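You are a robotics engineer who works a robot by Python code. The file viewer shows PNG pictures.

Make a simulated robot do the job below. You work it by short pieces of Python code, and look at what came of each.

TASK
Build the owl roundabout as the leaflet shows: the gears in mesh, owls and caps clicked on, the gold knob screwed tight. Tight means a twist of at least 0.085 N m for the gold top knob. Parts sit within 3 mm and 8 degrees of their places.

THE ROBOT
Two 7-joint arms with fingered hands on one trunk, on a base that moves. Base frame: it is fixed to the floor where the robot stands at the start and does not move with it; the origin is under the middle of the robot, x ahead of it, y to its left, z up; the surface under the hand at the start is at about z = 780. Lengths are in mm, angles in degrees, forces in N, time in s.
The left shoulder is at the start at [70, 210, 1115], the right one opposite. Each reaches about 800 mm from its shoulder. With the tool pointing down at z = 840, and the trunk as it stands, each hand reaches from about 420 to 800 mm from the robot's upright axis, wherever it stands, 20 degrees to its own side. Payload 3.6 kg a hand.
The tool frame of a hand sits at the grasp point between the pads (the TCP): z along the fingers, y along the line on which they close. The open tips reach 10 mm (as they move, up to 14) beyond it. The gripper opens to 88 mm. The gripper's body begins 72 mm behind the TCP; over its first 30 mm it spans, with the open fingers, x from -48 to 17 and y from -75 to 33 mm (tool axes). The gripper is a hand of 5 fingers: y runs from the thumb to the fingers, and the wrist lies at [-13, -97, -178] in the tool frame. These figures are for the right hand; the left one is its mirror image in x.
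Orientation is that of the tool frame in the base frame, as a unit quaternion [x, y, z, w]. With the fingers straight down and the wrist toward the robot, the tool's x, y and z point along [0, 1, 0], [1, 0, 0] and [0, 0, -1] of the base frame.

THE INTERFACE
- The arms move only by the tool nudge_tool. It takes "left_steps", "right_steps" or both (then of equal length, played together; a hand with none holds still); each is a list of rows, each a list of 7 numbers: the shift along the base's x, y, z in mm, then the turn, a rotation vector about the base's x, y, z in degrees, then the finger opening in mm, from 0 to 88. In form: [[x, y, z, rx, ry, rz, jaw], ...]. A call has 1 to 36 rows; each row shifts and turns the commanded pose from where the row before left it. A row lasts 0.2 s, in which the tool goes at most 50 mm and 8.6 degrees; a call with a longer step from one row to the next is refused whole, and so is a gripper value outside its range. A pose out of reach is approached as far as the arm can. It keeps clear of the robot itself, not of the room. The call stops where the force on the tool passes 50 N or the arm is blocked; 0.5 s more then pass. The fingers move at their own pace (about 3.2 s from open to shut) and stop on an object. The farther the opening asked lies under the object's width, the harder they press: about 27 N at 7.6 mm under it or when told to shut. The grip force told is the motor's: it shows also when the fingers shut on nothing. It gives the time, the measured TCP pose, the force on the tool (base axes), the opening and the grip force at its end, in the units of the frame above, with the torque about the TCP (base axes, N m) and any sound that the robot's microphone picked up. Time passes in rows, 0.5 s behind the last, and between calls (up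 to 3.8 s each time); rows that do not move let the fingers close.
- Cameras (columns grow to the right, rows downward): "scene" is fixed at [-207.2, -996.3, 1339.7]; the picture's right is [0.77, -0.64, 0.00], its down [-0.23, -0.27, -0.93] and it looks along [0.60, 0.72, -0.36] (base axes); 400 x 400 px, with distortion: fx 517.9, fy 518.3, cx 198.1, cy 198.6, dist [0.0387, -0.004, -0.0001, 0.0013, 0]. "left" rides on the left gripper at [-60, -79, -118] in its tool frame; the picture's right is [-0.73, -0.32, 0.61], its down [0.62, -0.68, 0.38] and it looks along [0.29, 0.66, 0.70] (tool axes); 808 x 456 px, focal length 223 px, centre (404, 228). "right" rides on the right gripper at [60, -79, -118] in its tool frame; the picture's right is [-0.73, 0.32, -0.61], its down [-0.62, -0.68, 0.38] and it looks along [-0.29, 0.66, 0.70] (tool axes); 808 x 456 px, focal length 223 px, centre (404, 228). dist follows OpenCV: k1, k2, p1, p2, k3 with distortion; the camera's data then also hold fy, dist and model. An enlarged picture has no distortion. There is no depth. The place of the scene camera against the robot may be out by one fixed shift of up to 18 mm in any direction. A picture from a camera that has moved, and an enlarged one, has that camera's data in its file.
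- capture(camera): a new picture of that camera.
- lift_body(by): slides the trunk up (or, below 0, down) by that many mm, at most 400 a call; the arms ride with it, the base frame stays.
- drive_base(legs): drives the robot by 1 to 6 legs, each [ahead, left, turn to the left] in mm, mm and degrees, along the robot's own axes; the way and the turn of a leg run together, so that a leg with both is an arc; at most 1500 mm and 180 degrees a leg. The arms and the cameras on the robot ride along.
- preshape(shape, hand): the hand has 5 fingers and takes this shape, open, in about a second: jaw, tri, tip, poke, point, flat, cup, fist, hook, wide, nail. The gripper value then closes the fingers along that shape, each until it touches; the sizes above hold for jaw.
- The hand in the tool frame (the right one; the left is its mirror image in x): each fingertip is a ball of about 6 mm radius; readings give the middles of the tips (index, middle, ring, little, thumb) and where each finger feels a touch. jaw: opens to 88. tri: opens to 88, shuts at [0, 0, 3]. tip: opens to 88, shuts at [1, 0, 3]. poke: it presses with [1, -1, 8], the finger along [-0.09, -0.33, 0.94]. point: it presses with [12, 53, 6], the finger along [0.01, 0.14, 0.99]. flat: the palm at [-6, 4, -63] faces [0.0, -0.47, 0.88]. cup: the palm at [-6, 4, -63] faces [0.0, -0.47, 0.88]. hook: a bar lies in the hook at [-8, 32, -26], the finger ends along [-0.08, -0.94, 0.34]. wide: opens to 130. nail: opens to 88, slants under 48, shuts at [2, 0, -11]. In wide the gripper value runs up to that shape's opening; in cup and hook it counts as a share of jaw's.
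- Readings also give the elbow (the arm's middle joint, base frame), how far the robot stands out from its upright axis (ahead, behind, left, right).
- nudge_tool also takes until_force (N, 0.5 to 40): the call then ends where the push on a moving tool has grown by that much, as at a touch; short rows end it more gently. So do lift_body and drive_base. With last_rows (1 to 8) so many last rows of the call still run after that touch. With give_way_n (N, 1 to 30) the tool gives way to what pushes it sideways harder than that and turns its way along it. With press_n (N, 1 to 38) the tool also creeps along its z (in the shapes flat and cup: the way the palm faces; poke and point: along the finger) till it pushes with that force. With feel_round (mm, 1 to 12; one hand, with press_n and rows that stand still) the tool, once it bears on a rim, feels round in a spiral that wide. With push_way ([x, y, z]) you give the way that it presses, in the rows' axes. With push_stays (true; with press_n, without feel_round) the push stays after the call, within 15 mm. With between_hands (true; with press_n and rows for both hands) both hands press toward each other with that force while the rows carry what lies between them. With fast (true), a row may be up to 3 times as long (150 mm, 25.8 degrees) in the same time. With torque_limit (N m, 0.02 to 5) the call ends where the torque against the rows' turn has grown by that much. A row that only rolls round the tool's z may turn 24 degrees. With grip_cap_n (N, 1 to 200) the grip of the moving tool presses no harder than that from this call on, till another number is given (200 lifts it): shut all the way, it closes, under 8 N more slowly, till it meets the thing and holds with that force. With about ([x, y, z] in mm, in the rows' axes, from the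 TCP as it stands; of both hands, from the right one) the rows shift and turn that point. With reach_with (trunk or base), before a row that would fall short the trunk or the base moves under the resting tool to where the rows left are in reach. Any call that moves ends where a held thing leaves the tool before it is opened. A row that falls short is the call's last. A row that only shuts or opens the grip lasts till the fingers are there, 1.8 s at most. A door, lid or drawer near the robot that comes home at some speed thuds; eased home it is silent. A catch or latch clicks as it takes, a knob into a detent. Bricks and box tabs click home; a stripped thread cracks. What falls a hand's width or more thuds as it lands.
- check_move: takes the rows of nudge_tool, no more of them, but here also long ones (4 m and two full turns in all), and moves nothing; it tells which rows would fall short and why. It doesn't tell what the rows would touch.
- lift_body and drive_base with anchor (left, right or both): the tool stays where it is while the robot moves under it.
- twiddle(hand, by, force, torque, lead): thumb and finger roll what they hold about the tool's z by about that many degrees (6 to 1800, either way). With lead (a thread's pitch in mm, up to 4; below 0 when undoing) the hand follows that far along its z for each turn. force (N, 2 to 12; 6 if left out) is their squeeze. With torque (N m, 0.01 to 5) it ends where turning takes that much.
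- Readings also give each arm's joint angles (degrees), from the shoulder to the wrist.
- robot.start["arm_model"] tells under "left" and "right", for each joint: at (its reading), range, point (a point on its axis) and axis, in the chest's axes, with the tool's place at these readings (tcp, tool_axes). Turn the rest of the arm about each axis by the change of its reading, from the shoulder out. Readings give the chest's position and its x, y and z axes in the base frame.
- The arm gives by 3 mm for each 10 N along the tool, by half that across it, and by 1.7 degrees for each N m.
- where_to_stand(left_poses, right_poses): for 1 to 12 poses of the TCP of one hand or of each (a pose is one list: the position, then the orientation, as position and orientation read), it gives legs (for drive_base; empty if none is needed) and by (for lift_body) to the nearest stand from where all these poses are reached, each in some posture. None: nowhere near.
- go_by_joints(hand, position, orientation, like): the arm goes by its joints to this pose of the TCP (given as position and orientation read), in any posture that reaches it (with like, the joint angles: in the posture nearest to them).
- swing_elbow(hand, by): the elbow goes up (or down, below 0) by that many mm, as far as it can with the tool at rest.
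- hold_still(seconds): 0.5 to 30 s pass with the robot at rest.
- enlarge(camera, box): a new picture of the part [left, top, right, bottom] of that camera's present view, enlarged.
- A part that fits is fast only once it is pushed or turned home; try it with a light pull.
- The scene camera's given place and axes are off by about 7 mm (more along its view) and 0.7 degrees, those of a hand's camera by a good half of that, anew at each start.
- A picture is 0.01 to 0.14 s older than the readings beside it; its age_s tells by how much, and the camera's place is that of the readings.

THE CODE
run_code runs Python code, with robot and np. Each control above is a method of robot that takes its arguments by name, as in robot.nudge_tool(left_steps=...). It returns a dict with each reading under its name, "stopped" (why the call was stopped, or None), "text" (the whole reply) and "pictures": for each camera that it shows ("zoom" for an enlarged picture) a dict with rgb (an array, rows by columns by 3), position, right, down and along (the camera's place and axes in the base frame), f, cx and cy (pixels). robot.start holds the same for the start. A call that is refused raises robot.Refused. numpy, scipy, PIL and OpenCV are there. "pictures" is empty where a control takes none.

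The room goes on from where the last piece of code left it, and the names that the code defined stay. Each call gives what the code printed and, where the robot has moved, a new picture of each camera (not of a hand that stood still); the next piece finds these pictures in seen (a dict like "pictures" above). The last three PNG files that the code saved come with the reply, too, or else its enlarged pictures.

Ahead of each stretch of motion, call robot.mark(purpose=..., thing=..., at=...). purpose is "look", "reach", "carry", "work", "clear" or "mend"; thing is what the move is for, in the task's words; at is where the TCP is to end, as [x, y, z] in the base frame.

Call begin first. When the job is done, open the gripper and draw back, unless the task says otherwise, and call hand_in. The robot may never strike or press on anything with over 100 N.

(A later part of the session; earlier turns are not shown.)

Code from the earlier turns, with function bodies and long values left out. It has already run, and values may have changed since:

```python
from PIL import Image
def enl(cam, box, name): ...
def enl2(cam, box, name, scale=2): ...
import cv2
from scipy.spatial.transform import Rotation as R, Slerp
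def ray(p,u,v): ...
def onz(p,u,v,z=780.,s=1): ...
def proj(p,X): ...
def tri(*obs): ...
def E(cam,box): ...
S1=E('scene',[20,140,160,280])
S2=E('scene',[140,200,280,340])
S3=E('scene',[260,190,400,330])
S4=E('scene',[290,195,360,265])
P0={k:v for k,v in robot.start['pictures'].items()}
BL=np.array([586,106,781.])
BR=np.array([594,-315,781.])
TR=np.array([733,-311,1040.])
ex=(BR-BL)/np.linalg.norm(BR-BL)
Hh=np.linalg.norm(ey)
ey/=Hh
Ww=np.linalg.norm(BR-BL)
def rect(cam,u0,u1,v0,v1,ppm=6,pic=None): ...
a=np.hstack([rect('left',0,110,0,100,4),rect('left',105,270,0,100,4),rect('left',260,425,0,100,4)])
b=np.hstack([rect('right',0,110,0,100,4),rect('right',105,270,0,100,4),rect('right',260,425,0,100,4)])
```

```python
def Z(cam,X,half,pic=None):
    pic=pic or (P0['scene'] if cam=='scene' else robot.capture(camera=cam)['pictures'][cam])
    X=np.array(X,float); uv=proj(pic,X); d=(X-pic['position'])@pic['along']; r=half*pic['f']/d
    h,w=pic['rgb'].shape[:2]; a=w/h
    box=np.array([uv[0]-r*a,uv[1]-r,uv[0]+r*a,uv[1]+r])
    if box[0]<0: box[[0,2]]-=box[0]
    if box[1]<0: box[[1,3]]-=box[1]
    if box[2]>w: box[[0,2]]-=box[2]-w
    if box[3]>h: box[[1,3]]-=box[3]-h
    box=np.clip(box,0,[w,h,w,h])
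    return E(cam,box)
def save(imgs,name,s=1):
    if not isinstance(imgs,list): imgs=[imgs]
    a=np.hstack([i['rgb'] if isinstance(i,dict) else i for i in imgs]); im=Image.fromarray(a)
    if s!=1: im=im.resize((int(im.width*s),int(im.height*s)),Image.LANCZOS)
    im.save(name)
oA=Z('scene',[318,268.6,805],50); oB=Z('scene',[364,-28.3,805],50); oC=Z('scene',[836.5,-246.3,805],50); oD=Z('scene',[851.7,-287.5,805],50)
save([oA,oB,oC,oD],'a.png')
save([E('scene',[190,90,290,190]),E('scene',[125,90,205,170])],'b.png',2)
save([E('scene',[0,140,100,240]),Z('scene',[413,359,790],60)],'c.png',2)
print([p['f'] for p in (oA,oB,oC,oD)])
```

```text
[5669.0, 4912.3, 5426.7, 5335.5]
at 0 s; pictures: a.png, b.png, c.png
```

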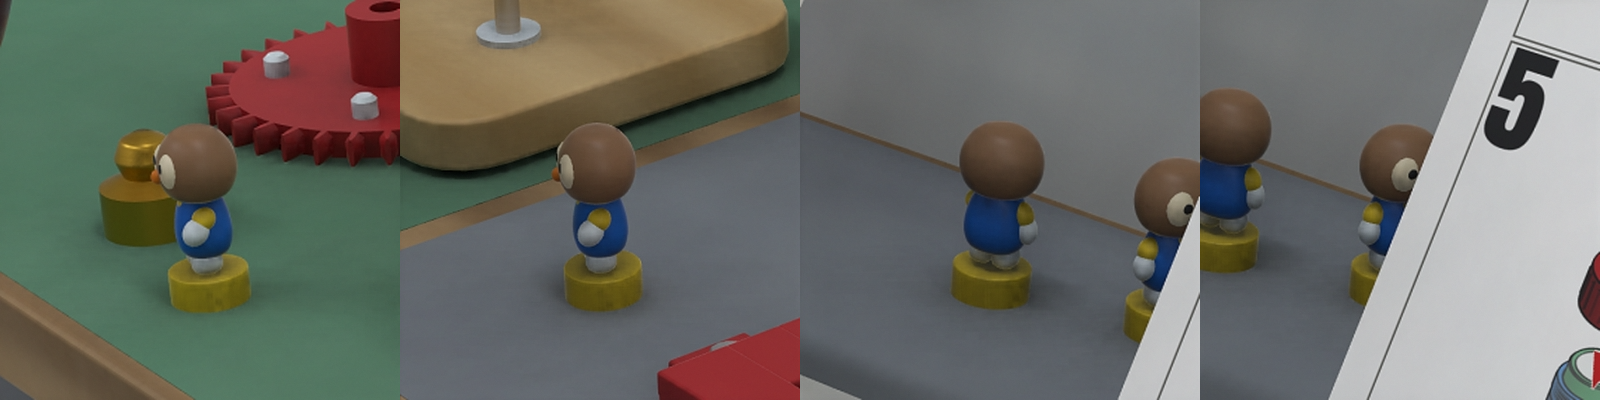

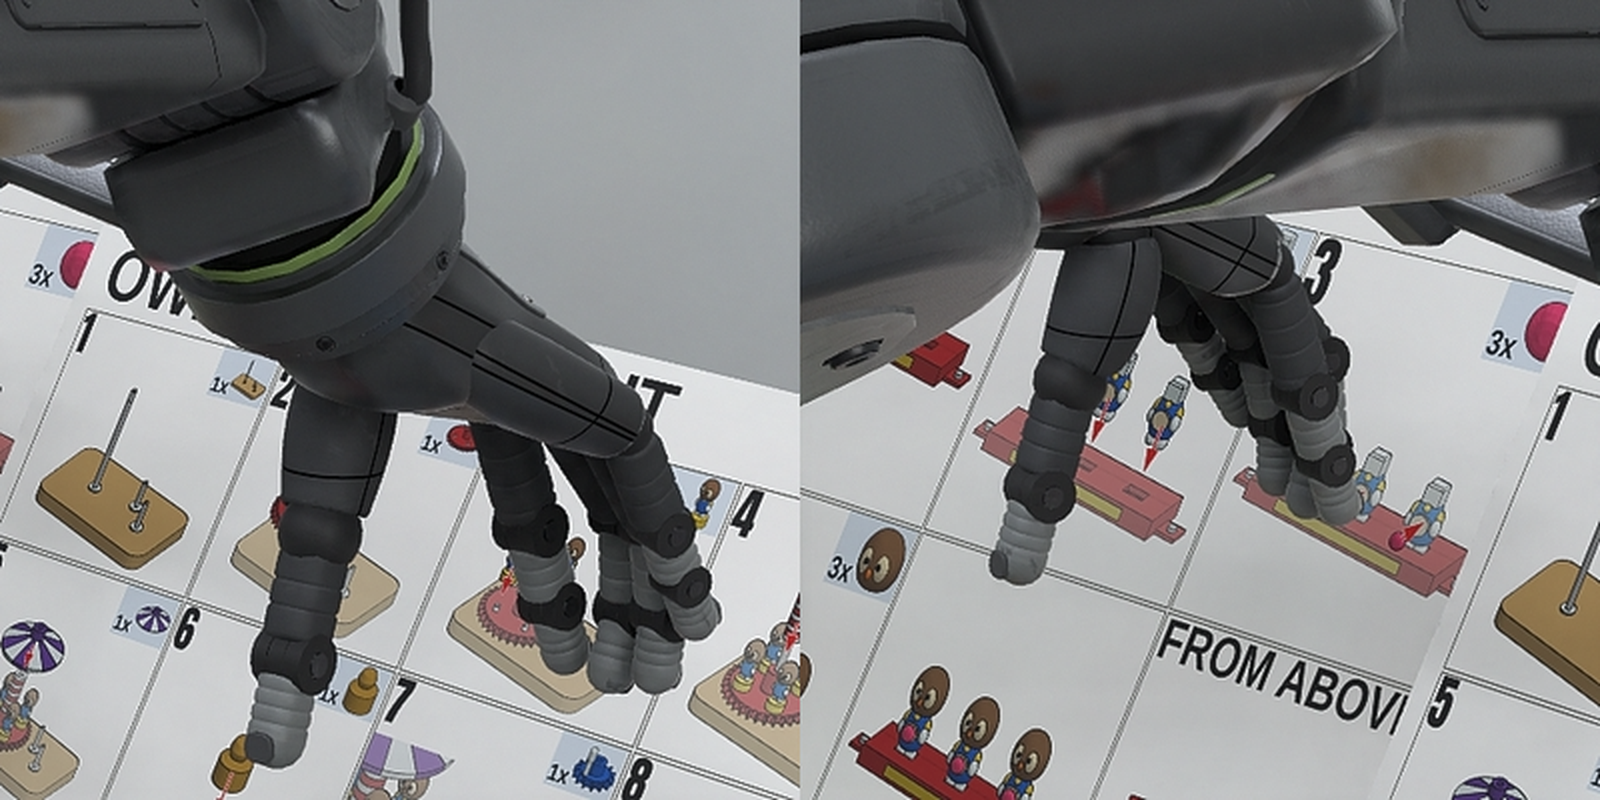

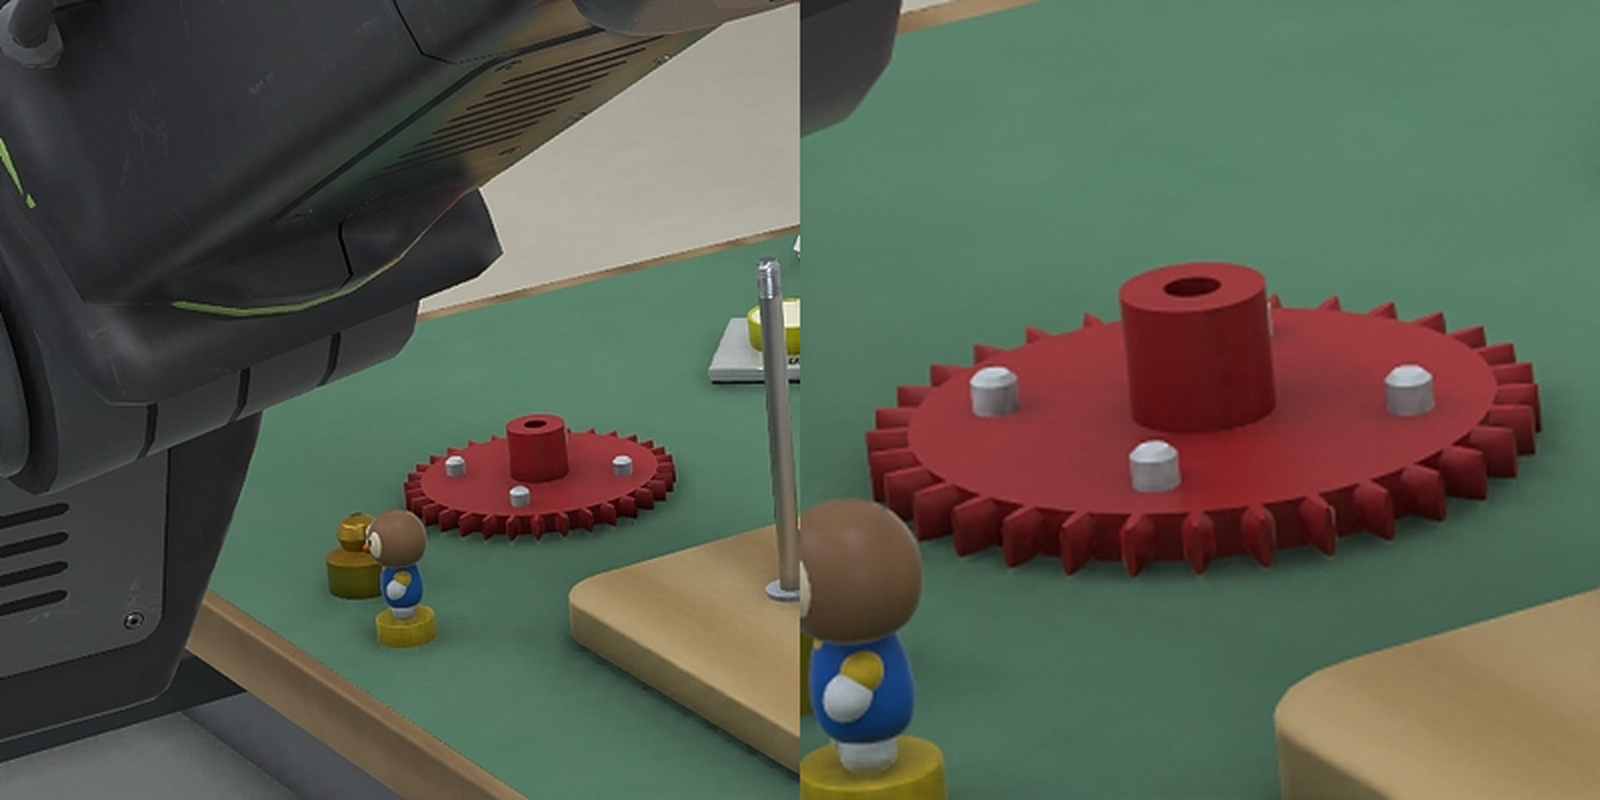

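```python
save([E('right',[470,300,646,400]),E('right',[500,380,635,456])],'a.png')
print(onz(P0['right'],1047,697,780,2),onz(P0['right'],1145,905,780,2),onz(P0['right'],945,640,780,2),onz(P0['right'],925,905,780,2), onz(P0['right'],555,875,780,2),onz(P0['right'],0,700,780,2))
print(onz(P0['left'],570,800,780,2),onz(P0['left'],572,900,780,2),onz(P0['left'],585,775,780,2),onz(P0['left'],851,568,780,2))
AM=robot.start['arm_model']
ST=dict(robot.start)
def upd(r):
    global ST
    ST.update({k:v for k,v in r.items() if k not in('pictures',)}); return r
def chest(st=None):
    st=st or ST
    return np.array(st['chest position'],float), np.array(st['chest axes'],float).T
def fk(hand,q,ch=None,full=False):
    m=AM[hand]; Rm=np.eye(3); t=np.zeros(3); pts=[]; axs=[]
    for i in range(7):
        a=np.array(m['axis'][i]); a=a/np.linalg.norm(a); p=np.array(m['point'][i])
        pts.append(Rm@p+t); axs.append(Rm@a)
        Ri=R.from_rotvec(a*np.radians(q[i]-m['at'][i])).as_matrix()
        t=t+Rm@(p-Ri@p); Rm=Rm@Ri
    P=Rm@np.array(m['tcp'])+t; O=Rm@np.array(m['tool_axes']).T
    c,C=ch or chest()
    if full: return C@P+c, C@O, np.array(pts)@C.T+c, np.array(axs)@C.T
    return C@P+c, C@O
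for h in('left','right'):
    print(fk(h,ST[h+'_joint angles'],full=True)[:3])
r=robot.check_move(left_steps=[[-133,313,-100,0,0,0,50]]); print(r)
```

```text
[ 677.93 -982.15  780.  ] [  500.86 -1214.88   780.  ] [ 643.54 -746.45  780.  ] [ 389.03 -765.89  780.  ] [ 318.33 -425.69  780.  ] [ 305.67 -162.09  780.  ]
[644.67 614.83 780.  ] [554.74 607.14 780.  ] [659.22 584.56 780.  ] [672.03 162.86 780.  ]
(array([ 562.84,   69.31, 1014.09]), array([[-0.,  1.,  0.],
       [ 1.,  0., -0.],
       [-0.,  0., -1.]]), array([[  70.8 ,  143.6 , 1115.87],
       [  70.8 ,  211.5 , 1115.83],
       [ 147.7 ,  259.44, 1131.59],
       [ 342.23,  346.54, 1171.12],
       [ 400.02,  268.48, 1181.4 ],
       [ 465.68,   82.01, 1191.84],
       [ 498.87,   81.94, 1147.86]]))
(array([ 441.43, -354.51, 1055.4 ]), array([[ 0.,  1.,  0.],
       [ 1., -0.,  0.],
       [ 0.,  0., -1.]]), array([[  70.8 , -141.1 , 1115.81],
       [  70.8 , -209.1 , 1115.85],
       [  63.74, -290.17, 1158.74],
       [  75.99, -480.04, 1262.6 ],
       [ 171.3 , -458.77, 1262.32],
       [ 344.54, -367.29, 1233.21],
       [ 377.58, -367.22, 1189.3 ]]))
{'stopped': None, 'text': 'every row is in reach\nleft fingertips at the last pose, as now bent (base frame): [[479.0, 376.0, 910.0], [480.0, 390.0, 909.0], [480.0, 404.0, 912.0], [478.0, 417.0, 928.0], [380.0, 381.0, 911.0]]', 'every row is in reach': '', 'left fingertips at the last pose, as now bent (base frame)': [[479.0, 376.0, 910.0], [480.0, 390.0, 909.0], [480.0, 404.0, 912.0], [478.0, 417.0, 928.0], [380.0, 381.0, 911.0]], 'pictures': {}}
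at 0 s; pictures: scene, a.png
```

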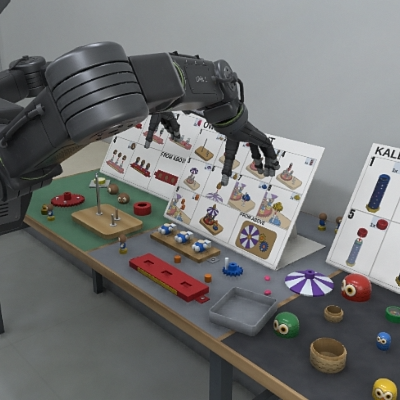

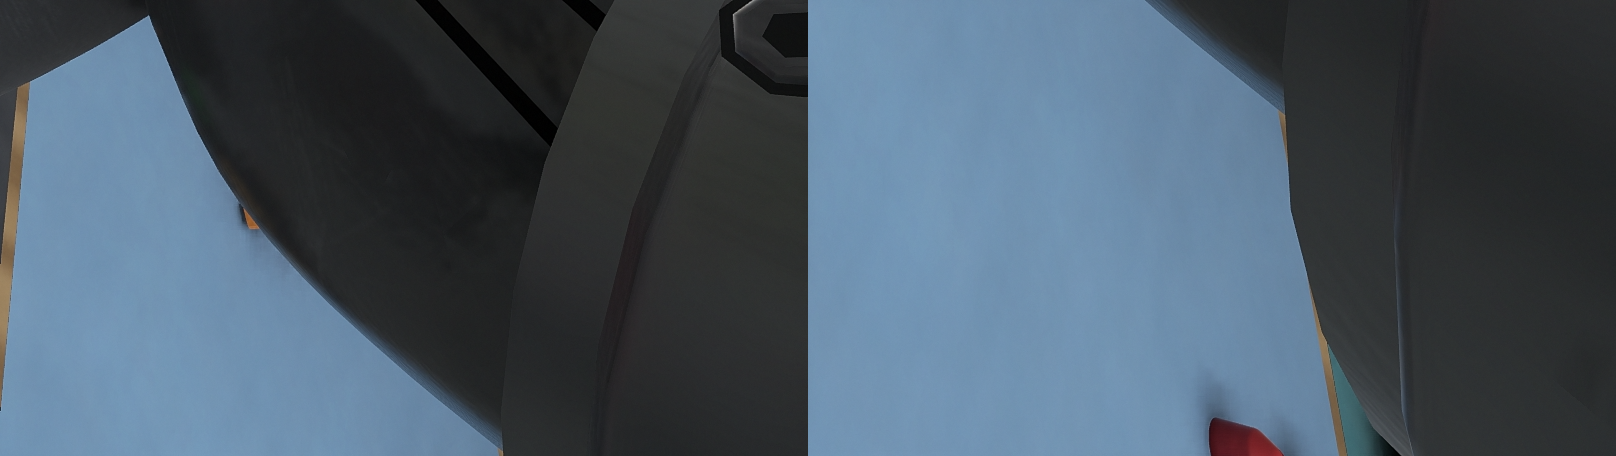

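```python
from scipy.optimize import least_squares
R0=R.from_matrix(np.array([[0,1,0],[1,0,0],[0,0,-1]],float).T)
def ori(hand,yaw=0,lean=0,pitch=0):
    # lean>0: hand's body leans to the little-finger side; pitch>0: fingers point forward (wrist lower)
    s=-1 if hand=='left' else 1
    return R.from_euler('z',yaw,degrees=True)*R.from_euler('y',-pitch,degrees=True)*R.from_euler('x',s*lean,degrees=True)*R0
def pose(hand,st=None):
    st=st or ST
    return np.array(st[hand+'_position'],float), R.from_quat(st[hand+'_orientation'])
JAW={'left':88.,'right':88.}
def path(hand,wps,v=38.,w=7.5,start=None,round_=25.,n=None,jaw0=None,ease=True):
    """wps: list of (pos, rot or None, jaw or None). Smooth rows with rounded corners."""
    p0,r0=start or pose(hand); j0=JAW[hand] if jaw0 is None else jaw0
    P=[np.array(p0,float)];Q=[r0];J=[j0]
    for p,r,j in wps:
        P.append(np.array(p,float));Q.append(r if r is not None else Q[-1]);J.append(j if j is not None else J[-1])
    L=[max(np.linalg.norm(P[i+1]-P[i])/v,np.degrees((Q[i+1]*Q[i].inv()).magnitude())/w,1e-3) for i in range(len(P)-1)]
    T=np.r_[0,np.cumsum(L)]; N=600; ts=np.linspace(0,T[-1],N)
    PP=np.stack([np.interp(ts,T,[p[k] for p in P]) for k in range(3)],1)
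    qs=Slerp(T,R.concatenate(Q))(np.clip(ts,0,T[-1])).as_quat()
    for i in range(1,N):
        if qs[i]@qs[i-1]<0: qs[i]*=-1
    k=int(min(round_/v/T[-1]*N,N//3))
    if k>1 and len(P)>2:
        def sm(A):
            B=np.vstack([2*A[0]-A[k:0:-1],A,2*A[-1]-A[-2:-k-2:-1]]); ker=np.ones(2*k+1)/(2*k+1)
            return np.stack([np.convolve(B[:,c],ker,'valid') for c in range(A.shape[1])],1)
        PP=sm(PP); qs=sm(qs)
    if n is None: n=int(np.ceil(T[-1]+(2 if ease else 0)))
    wt=np.ones(n)
    if ease and n>=3:
        wt=np.minimum(1,np.minimum(np.arange(1,n+1),np.arange(n,0,-1))/3.)
        while T[-1]*wt.max()/wt.sum()>1.12:
            n+=1; wt=np.minimum(1,np.minimum(np.arange(1,n+1),np.arange(n,0,-1))/3.)
    s=np.r_[0,np.cumsum(wt)]/wt.sum()*T[-1]
    pp=np.stack([np.interp(s,ts,PP[:,c]) for c in range(3)],1); qq=R.from_quat(np.stack([np.interp(s,ts,qs[:,c]) for c in range(4)],1))
    rows=[]
    for i in range(n):
        seg=min(np.searchsorted(T,s[i+1]-1e-9),len(J)-1)
        rows.append([float(x) for x in np.r_[pp[i+1]-pp[i],(qq[i+1]*qq[i].inv()).as_rotvec(degrees=True),J[seg]]])
    return rows
def brief(r,hands=('left','right')):
    print('stopped:',r.get('stopped'),'| t',r.get('clock'))
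    for h in hands:
        print(' ',h,r.get(h+'_position'),r.get(h+'_orientation'),'F',r.get(h+'_force'),'T',r.get(h+'_wrist_torque'),'gap',r.get(h+'_finger_gap'),'grip',r.get(h+'_grip_force'))
        print('    tips',r.get(h+'_fingertips'),'q',r.get(h+'_joint angles'),'elbow',r.get(h+'_elbow'))
    for k,v_ in r.items():
        if k not in robot.start: print('   *',k,':',v_)
def nud(hand,rows,**kw):
    r=upd(robot.nudge_tool(**{hand+'_steps':rows},**kw)); JAW[hand]=rows[-1][6]; brief(r,(hand,)); return r
def chk(hand,rows):
    t=robot.check_move(**{hand+'_steps':rows})['text']; print(len(rows),'rows:',t.split('\n'+hand+' fingertips')[0]); return t.startswith('every row')
def ik(hand,P,O,q0=None,ch=None,margin=1.0,wq=0.003):
    q0=np.array(ST[hand+'_joint angles'] if q0 is None else q0,float); rg=np.array(AM[hand]['range']); lo=rg[:,0]+margin; hi=rg[:,1]-margin
    Om=O.as_matrix()
    def f(q):
        p,o=fk(hand,q,ch); return np.r_[p-P,3*R.from_matrix(o@Om.T).as_rotvec(degrees=True),wq*(q-q0)]
    s=least_squares(f,np.clip(q0,lo+1e-3,hi-1e-3),bounds=(lo,hi),max_nfev=60)
    return s.x,float(np.linalg.norm(s.fun[:6]))
for yaw in (0,-15,-30,-45):
    O=ori('left',yaw,28)
    rows=path('left',[([431,381,900],O,55),([431,381,805],None,None),([431,381,950],None,None),([438,203,950],None,None),([438,203,822],None,None)],v=48)
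    print(yaw); chk('left',rows)
    for P in ([431,381,805],[438,203,950],[438,203,822]):
        q,e=ik('left',np.array(P,float),O); print('   ',q,round(e,2),fk('left',q,full=True)[2][3])
```

```text
0
21 rows: every row is in reach
    [  86.31   92.22 -116.73  106.24  114.69  -19.95   -1.88] 0.0 [  83.98  519.07 1101.88]
    [ 87.8   82.14 -90.99 134.77  67.31 -46.55  70.65] 0.0 [ 141.48  511.44 1112.63]
    [  73.03   76.64 -101.97  127.36   36.7   -31.5    86.11] 0.0 [ 163.28  503.43 1081.33]
-15
21 rows: every row is in reach
    [  75.51   87.9  -104.75   97.52  135.97  -32.56  -31.56] 0.0 [ 107.03  517.06 1098.84]
    [ 90.99  81.06 -94.12 127.42  88.78 -42.25  40.67] 0.0 [ 147.11  510.07 1115.08]
    [  79.13   75.58 -106.57  120.46   70.13  -23.26   45.28] 0.0 [ 170.78  501.68 1088.21]
-30
21 rows: every row is in reach
    [ 65.1   82.64 -91.57  88.48 139.45 -47.66 -45.09] 0.0 [ 132.25  512.05 1086.46]
    [ 84.88  77.68 -87.17 119.31 107.63 -47.04  13.17] 0.0 [ 164.34  505.05 1108.92]
    [ 67.59  73.09 -91.12 112.68 102.2  -31.46   3.31] 0.0 [ 178.79  496.57 1070.71]
-45
21 rows: every row is in reach
    [ 57.6   76.26 -79.37  79.52 135.83 -63.38 -53.7 ] 0.0 [ 158.58  502.75 1066.49]
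    [ 77.35  72.36 -77.84 110.92 118.21 -57.68  -6.4 ] 0.0 [ 189.23  495.28 1095.55]
    [ 59.41  68.1  -78.57 104.46 113.89 -45.96 -18.58] 0.0 [ 194.95  485.54 1049.14]
at 0 s; pictures: scene
```

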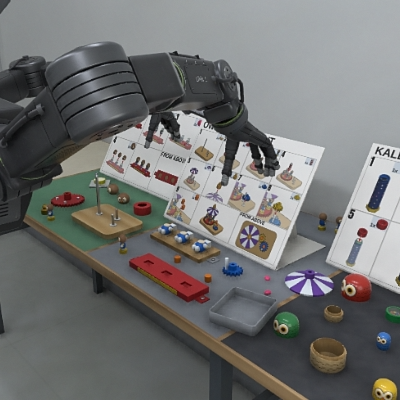

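```python
CT={}
for h in('left','right'):
    p,O=pose(h,robot.start); c=P0[h]; M=np.stack([c['right'],c['down'],c['along']],1)
    CT[h]=(O.inv().apply(c['position']-p), O.as_matrix().T@M); print(h,CT[h][0],np.round(CT[h][1].T,4).tolist())
def camat(h,p,O):
    M=O.as_matrix()@CT[h][1]
    return dict(position=np.array(p,float)+O.apply(CT[h][0]),right=M[:,0],down=M[:,1],along=M[:,2],f=223.4,cx=404.,cy=228.)
pts=dict(mastb=[438,203,796],mastt=[438,203,910],pinY=[456,141,825],pinB=[429,114,825],red=[431,381,800],knob=[341,341,790],owlA=[335,289,810],owlB=[380,-12,810],corner=[330,550,780])
for P,O in (([480,230,990],ori('left',-8,15)),([450,290,980],ori('left',-12,22)),([431,381,900],ori('left',-20,28)),([431,381,850],ori('left',-20,28)),([438,203,945],ori('left',-20,28))):
    c=camat('left',P,O); print(P,c['position'],{k:proj(c,v).round().astype(int).tolist() for k,v in pts.items()})
print(proj(camat('left',[0,0,0],R0),[0,0,0]))
```

```text
left [ -59.87  -78.83 -117.95] [[-0.7267, -0.3219, 0.6068], [0.6231, -0.6808, 0.385], [0.2891, 0.658, 0.6954]]
right [  60.42  -79.82 -117.8 ] [[-0.7239, 0.3239, -0.6091], [-0.626, -0.6792, 0.3829], [-0.2897, 0.6585, 0.6945]]
[480, 230, 990] [ 398.13  213.94 1119.42] {'mastb': [504, 346], 'mastt': [495, 327], 'pinY': [535, 296], 'pinB': [576, 302], 'red': [385, 441], 'knob': [462, 533], 'owlA': [511, 520], 'owlB': [726, 271], 'corner': [292, 675]}
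[450, 290, 980] [ 370.53  295.31 1111.79] {'mastb': [505, 301], 'mastt': [512, 258], 'pinY': [531, 253], 'pinB': [566, 255], 'red': [396, 396], 'knob': [477, 467], 'owlA': [524, 440], 'owlB': [677, 227], 'corner': [298, 653]}
[431, 381, 900] [ 357.78  410.33 1032.25] {'mastb': [525, 219], 'mastt': [551, 134], 'pinY': [545, 170], 'pinB': [578, 167], 'red': [426, 319], 'knob': [532, 370], 'owlA': [581, 325], 'owlB': [662, 143], 'corner': [336, 660]}
[431, 381, 850] [357.78 410.33 982.25] {'mastb': [534, 189], 'mastt': [572, 69], 'pinY': [557, 134], 'pinB': [596, 129], 'red': [419, 300], 'knob': [549, 358], 'owlA': [611, 302], 'owlB': [691, 104], 'corner': [286, 756]}
[438, 203, 945] [ 364.78  232.33 1077.25] {'mastb': [431, 333], 'mastt': [416, 292], 'pinY': [455, 277], 'pinB': [489, 277], 'red': [294, 477], 'knob': [388, 567], 'owlA': [441, 520], 'owlB': [586, 244], 'corner': [73, 1024]}
[407.97 270.91]
at 0 s; pictures: none, as the robot has not moved
```

```python
# keep start views of the base pins for calibration
VIEWS={}
def keep(name,cam,pic):
    VIEWS[name]=dict(cam=cam,pic=pic,pose=None if cam=='scene' else pose(cam)); return pic
keep('L0_pins','left',E('left',[450,380,585,456]))
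robot.mark(purpose='reach',thing='red gear',at=[431,381,805])
r=upd(robot.preshape(shape='tri',hand='left')); brief(r,('left',))
r=nud('left',path('left',[([450,290,980],ori('left',-12,22),56)]))
print(r['pictures'].keys(), r['chest position'], r['robot x, y, heading'])
```

```text
stopped: None | t 0.9
  left [563.9, 67.9, 1011.0] [0.707, 0.707, 0.0, -0.002] F [-0.3, 0.5, -0.6] T [0.0, 0.0, 0.0] gap 86.3 grip 0.2
    tips [[-7.7, 49.3, 1.5], [6.8, 50.4, 2.8], [21.1, -7.4, -41.8], [30.5, -8.2, -47.5], [0.0, -49.6, 0.6]] q [101.6, 31.3, -90.9, 101.8, 65.6, -81.0, 72.6] elbow [341.5, 342.9, 1168.7]
stopped: None | t 3.9
  left [450.5, 288.8, 980.0] [0.762, 0.618, -0.149, 0.123] F [0.5, 0.7, 0.9] T [-0.03, 0.0, -0.02] gap 56.9 grip 0.1
    tips [[-7.6, 33.4, 4.1], [7.7, 34.4, 2.9], [21.0, -6.2, -46.1], [31.4, -7.4, -51.9], [-0.4, -34.9, 3.3]] q [97.8, 88.3, -92.8, 120.2, 98.2, -52.0, 26.0] elbow [107.7, 515.1, 1118.7]
   * left joints allow a turn about the tool's z of : [80.0, -50.0]
dict_keys([]) [2.0, -0.3, 1114.9] [1.2, -3.0, 0.2]
at 4 s; pictures: scene, left, 051_zoom.png
```

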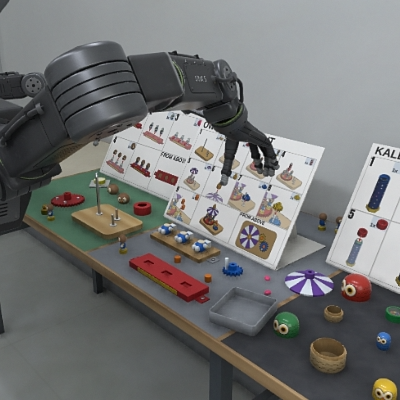

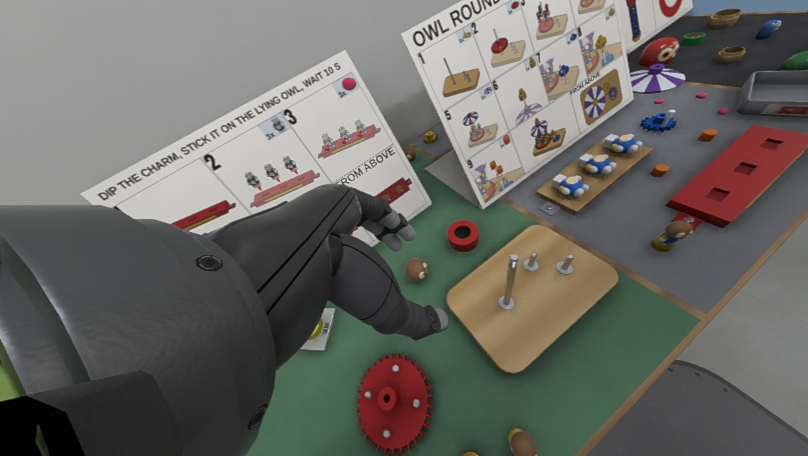

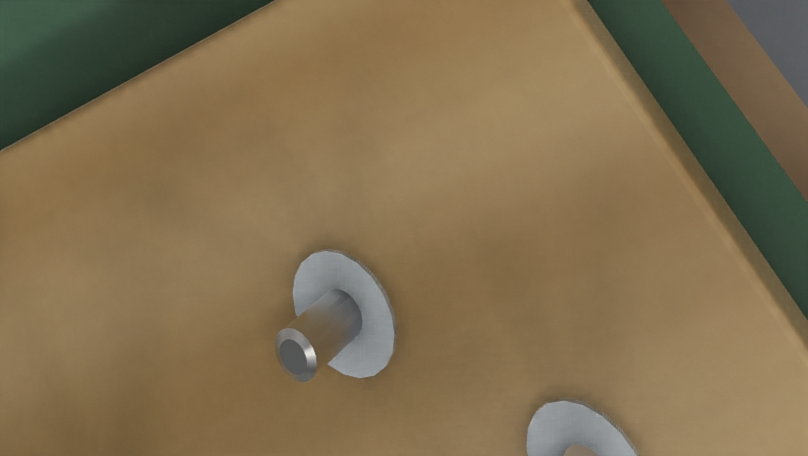

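```python
g=keep('L1_gap','left',E('left',[365,105,500,181]))
b=keep('L1_base','left',E('left',[465,240,600,316]))
rg=keep('L1_red','left',E('left',[300,348,491,456]))
far=keep('L1_far','left',E('left',[620,0,808,106]))
Image.fromarray(np.vstack([g['rgb'],far['rgb']])).save('a.png'); save(b,'b.png',2); save(rg,'c.png',2)
```

```text
at 4 s; pictures: a.png, b.png, c.png
```

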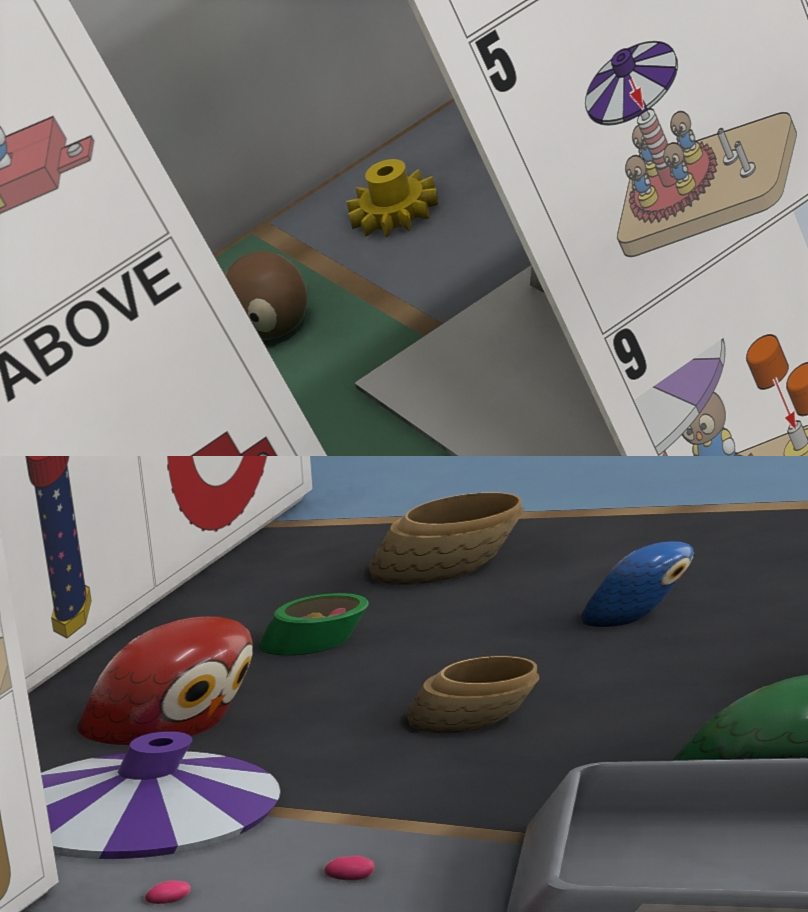

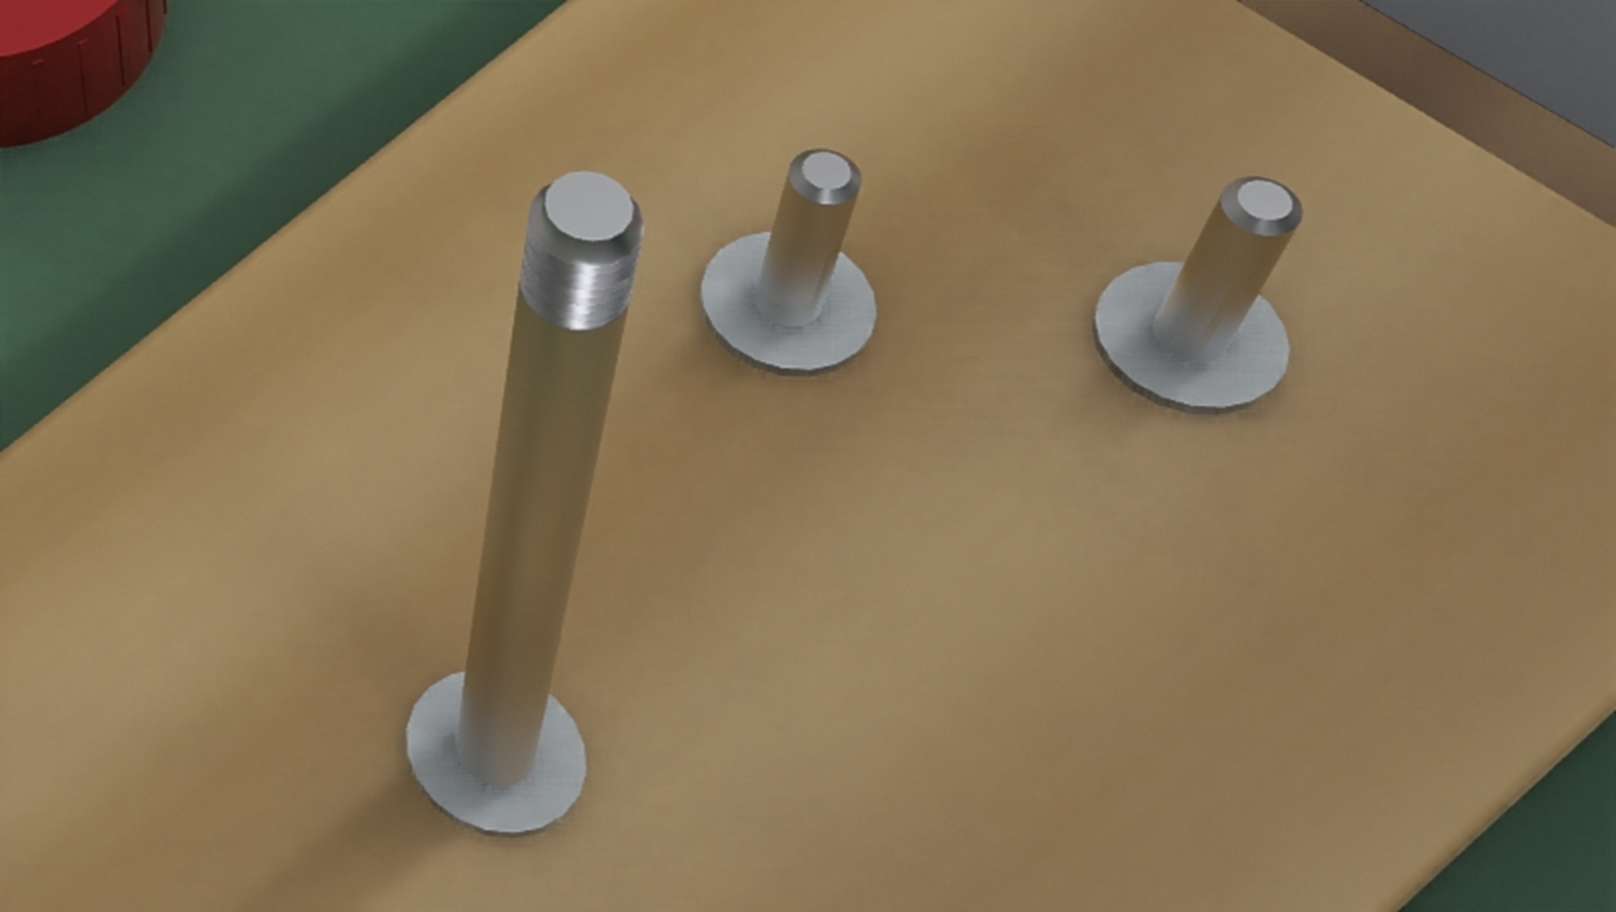

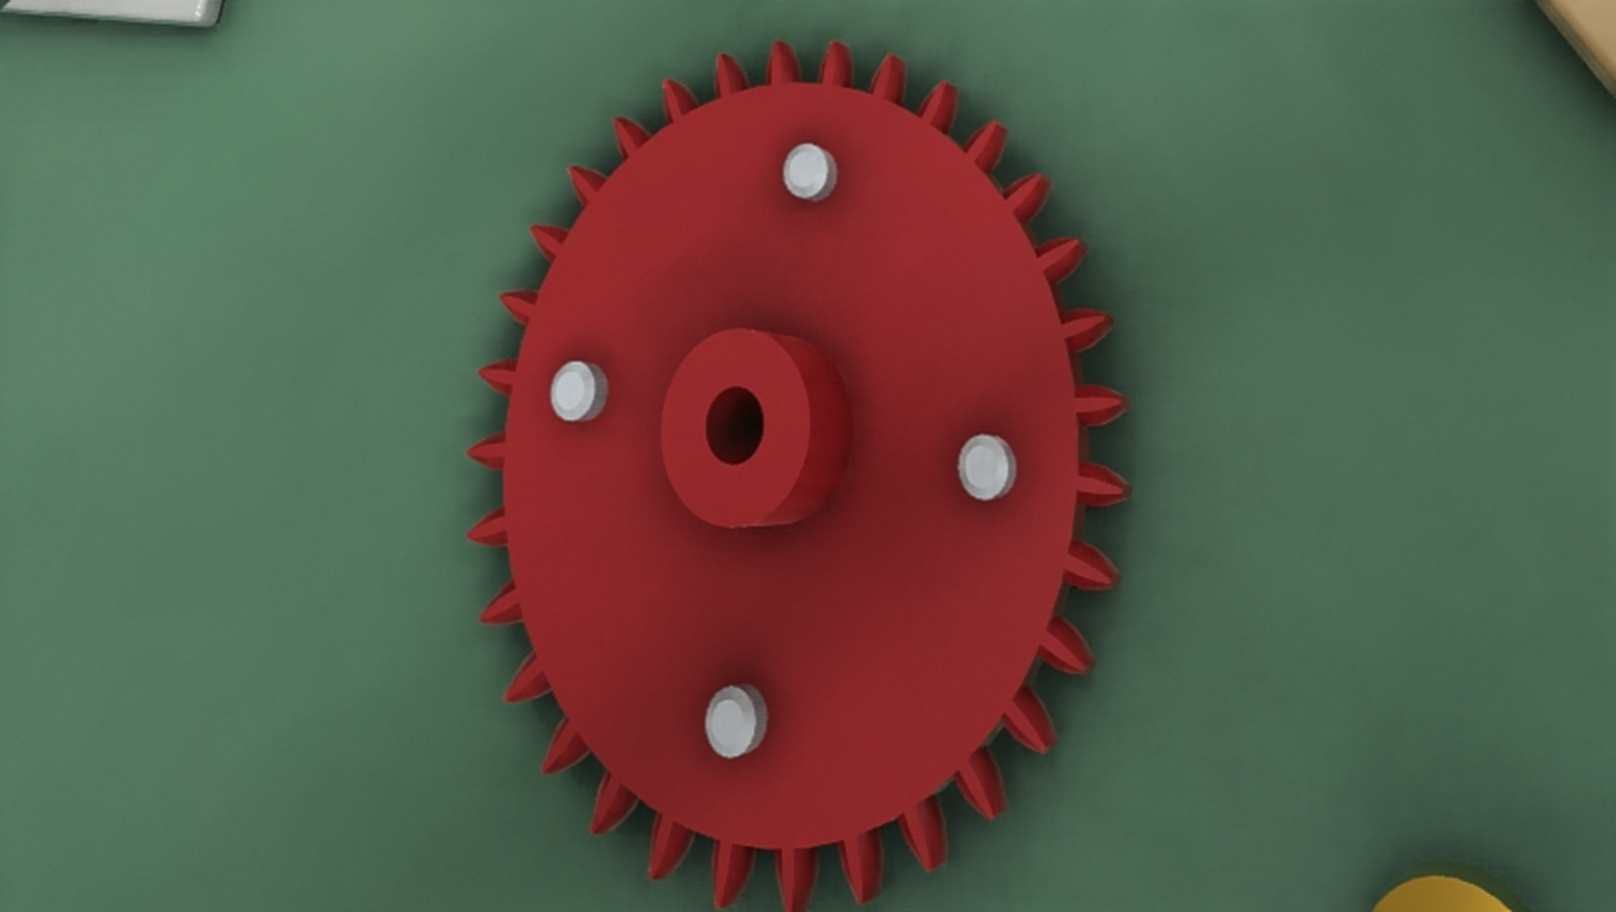

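```python
print('yellow',onz(g,393,207,783), 'wall',onz(g,300,197,780),onz(g,450,100,780),'foot',onz(g,356,385,780),'head',onz(g,265,296,797))
print('hub',onz(rg,735,425,808,2),[onz(rg,u,v,795,2) for u,v in((807,171),(573,391),(983,467),(730,722))])
sb=keep('S_base','scene',E('scene',[70,165,137,232])); sr=keep('S_red','scene',E('scene',[35,170,102,237]))
save([sb],'a.png',3); save([sr],'b.png',3)
```

```text
yellow [857.26  24.15 783.  ] wall [909.46  42.31 780.  ] [911.62 -48.71 780.  ] foot [771.43 105.25 780.  ] head [831.82 106.22 797.  ]
hub [431.47 387.89 808.  ] [array([454.98, 367.33, 795.  ]), array([451.01, 411.47, 795.  ]), array([411.18, 363.37, 795.  ]), array([407.08, 407.4 , 795.  ])]
at 4 s; pictures: a.png, b.png
```

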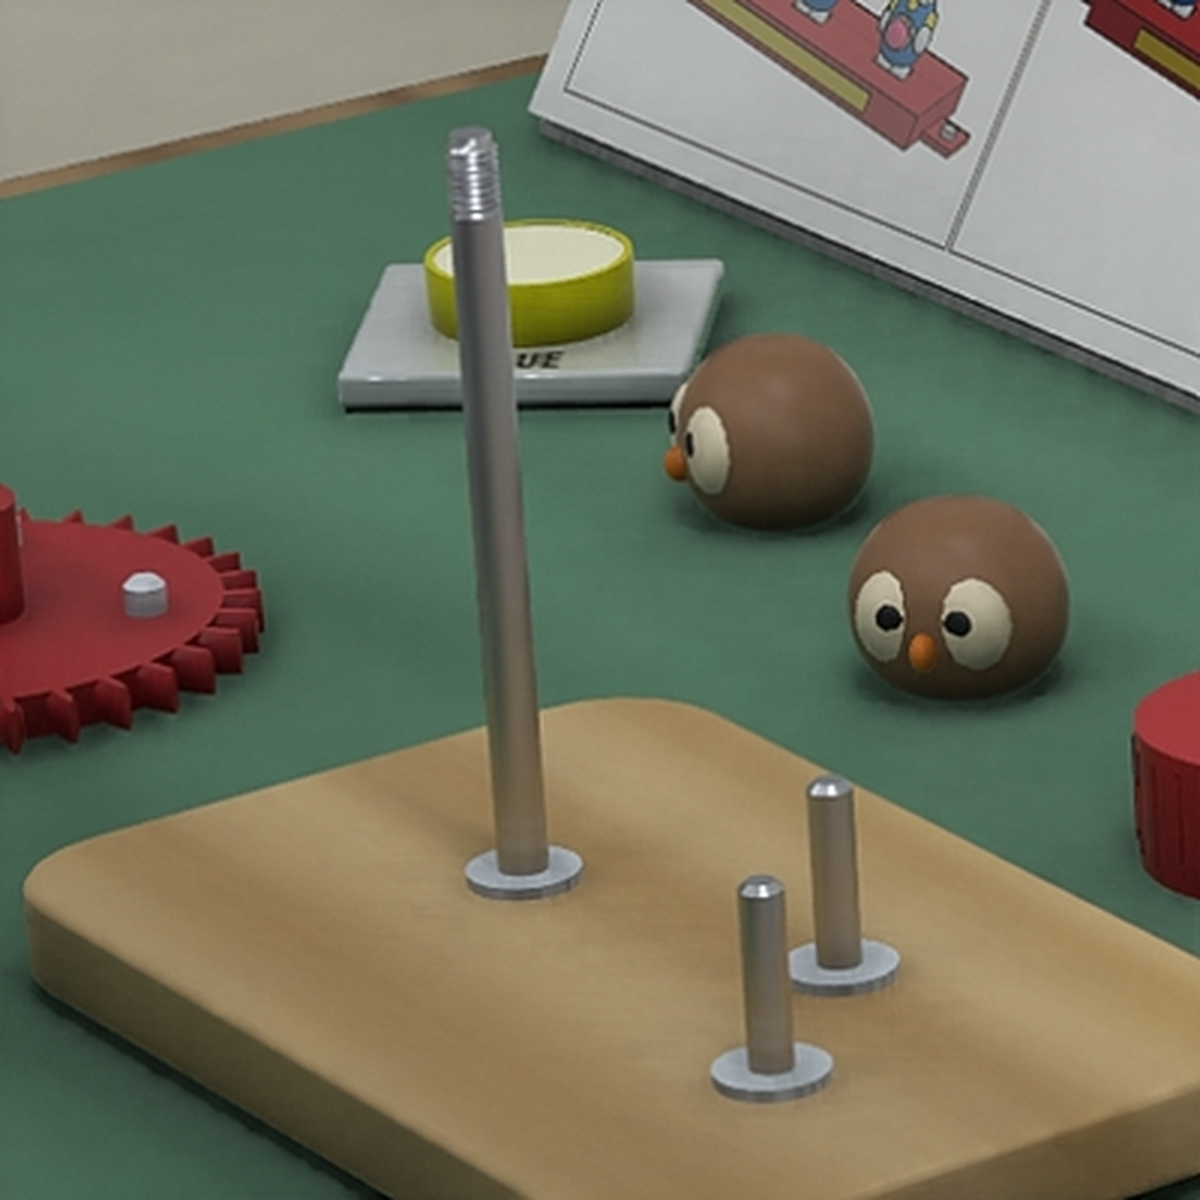

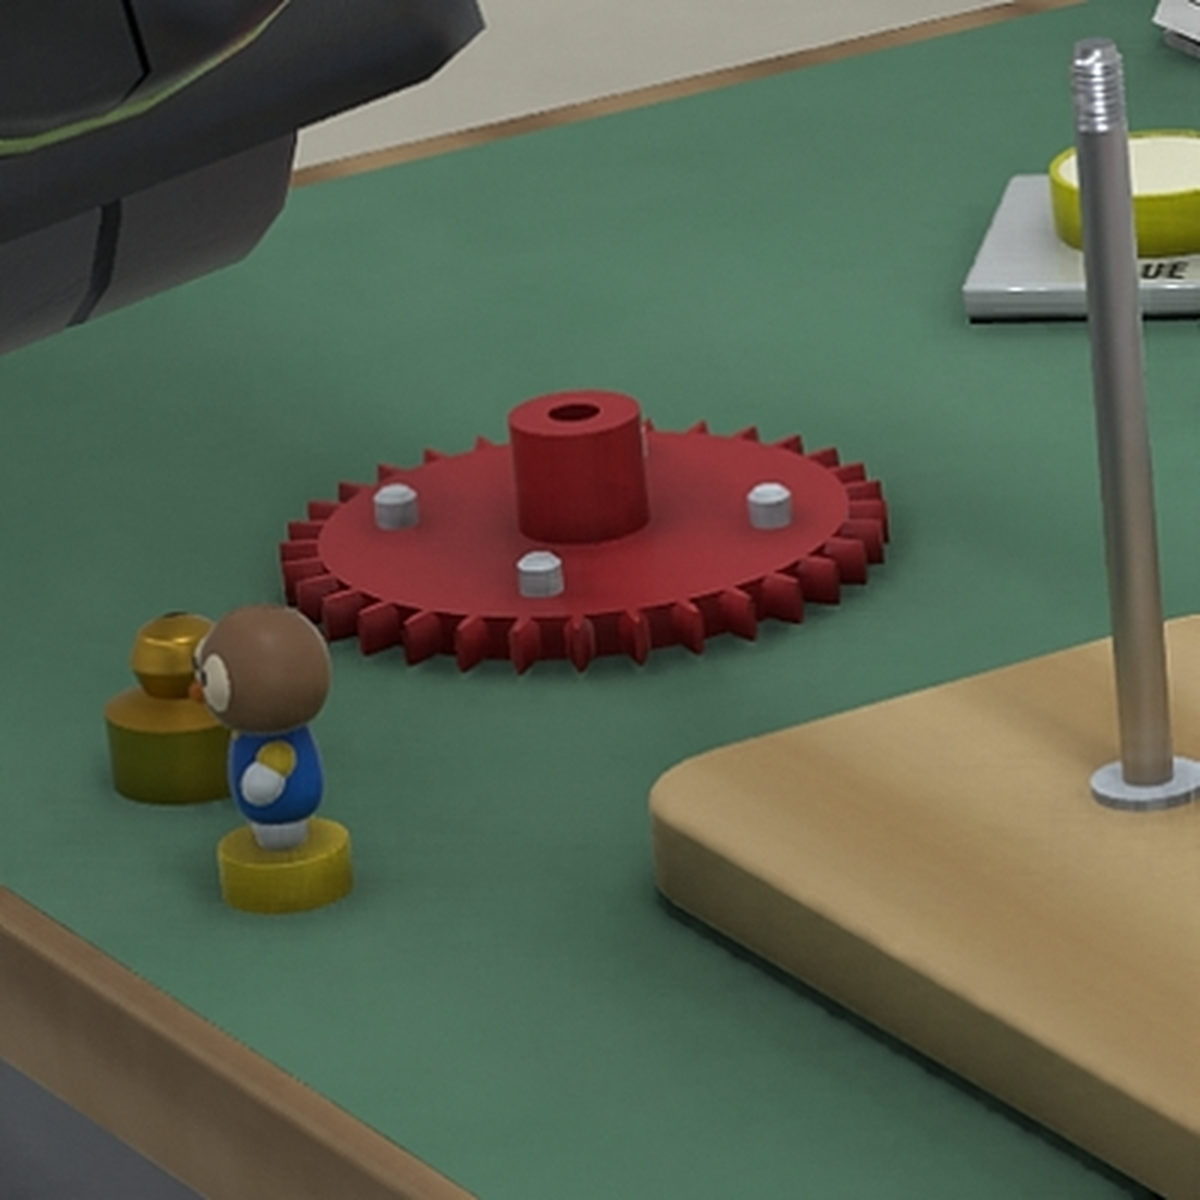

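```python
OBS=[]
def ob(view,s,**kw):
    for k,(u,v) in kw.items(): OBS.append((view,k,u/s,v/s))
ob('L1_base',2,mt=(589,206),mw=(496,751),yt=(826,171),yw=(789,301),bt=(1265,200),bw=(1192,335))
ob('L0_pins',1,yt=(293,357),yw=(344,314))
ob('L1_red',2,hub0=(735,425),s0a=(807,171),s0b=(573,391),s0c=(983,467),s0d=(730,722))
ob('S_base',3,mt=(470,133),mw=(524,866),yt=(829,780),yw=(842,960),bt=(761,880),bw=(772,1066))
ob('S_red',3,hub0=(574,412),s0a=(768,487),s0c=(540,556),s0d=(395,489))
Og=ori('left',-20,28)
r=nud('left',path('left',[([431,387,868],Og,50)]))
c=robot.capture(camera='left')['pictures']['left']
b=keep('L2_base','left',E('left',[450,80,680,210])); rg=keep('L2_red','left',Z('left',[431,387,795],58,c))
save(b,'b.png',2); save(rg,'c.png',2)
```

```text
stopped: None | t 5.6
  left [429.6, 386.8, 869.9] [0.794, 0.558, -0.197, 0.139] F [-0.3, 0.6, 0.1] T [-0.04, 0.01, -0.02] gap 49.0 grip 0.1
    tips [[-6.7, 31.2, 3.5], [6.6, 31.0, 2.7], [21.0, -6.2, -46.1], [31.4, -7.4, -51.9], [0.1, -31.2, 1.8]] q [85.4, 91.5, -102.6, 98.9, 130.6, -46.0, -25.9] elbow [91.3, 517.6, 1108.0]
   * left joints allow a turn about the tool's z of : [50.0, -80.0]
at 6 s; pictures: scene, left, b.png, c.png
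```

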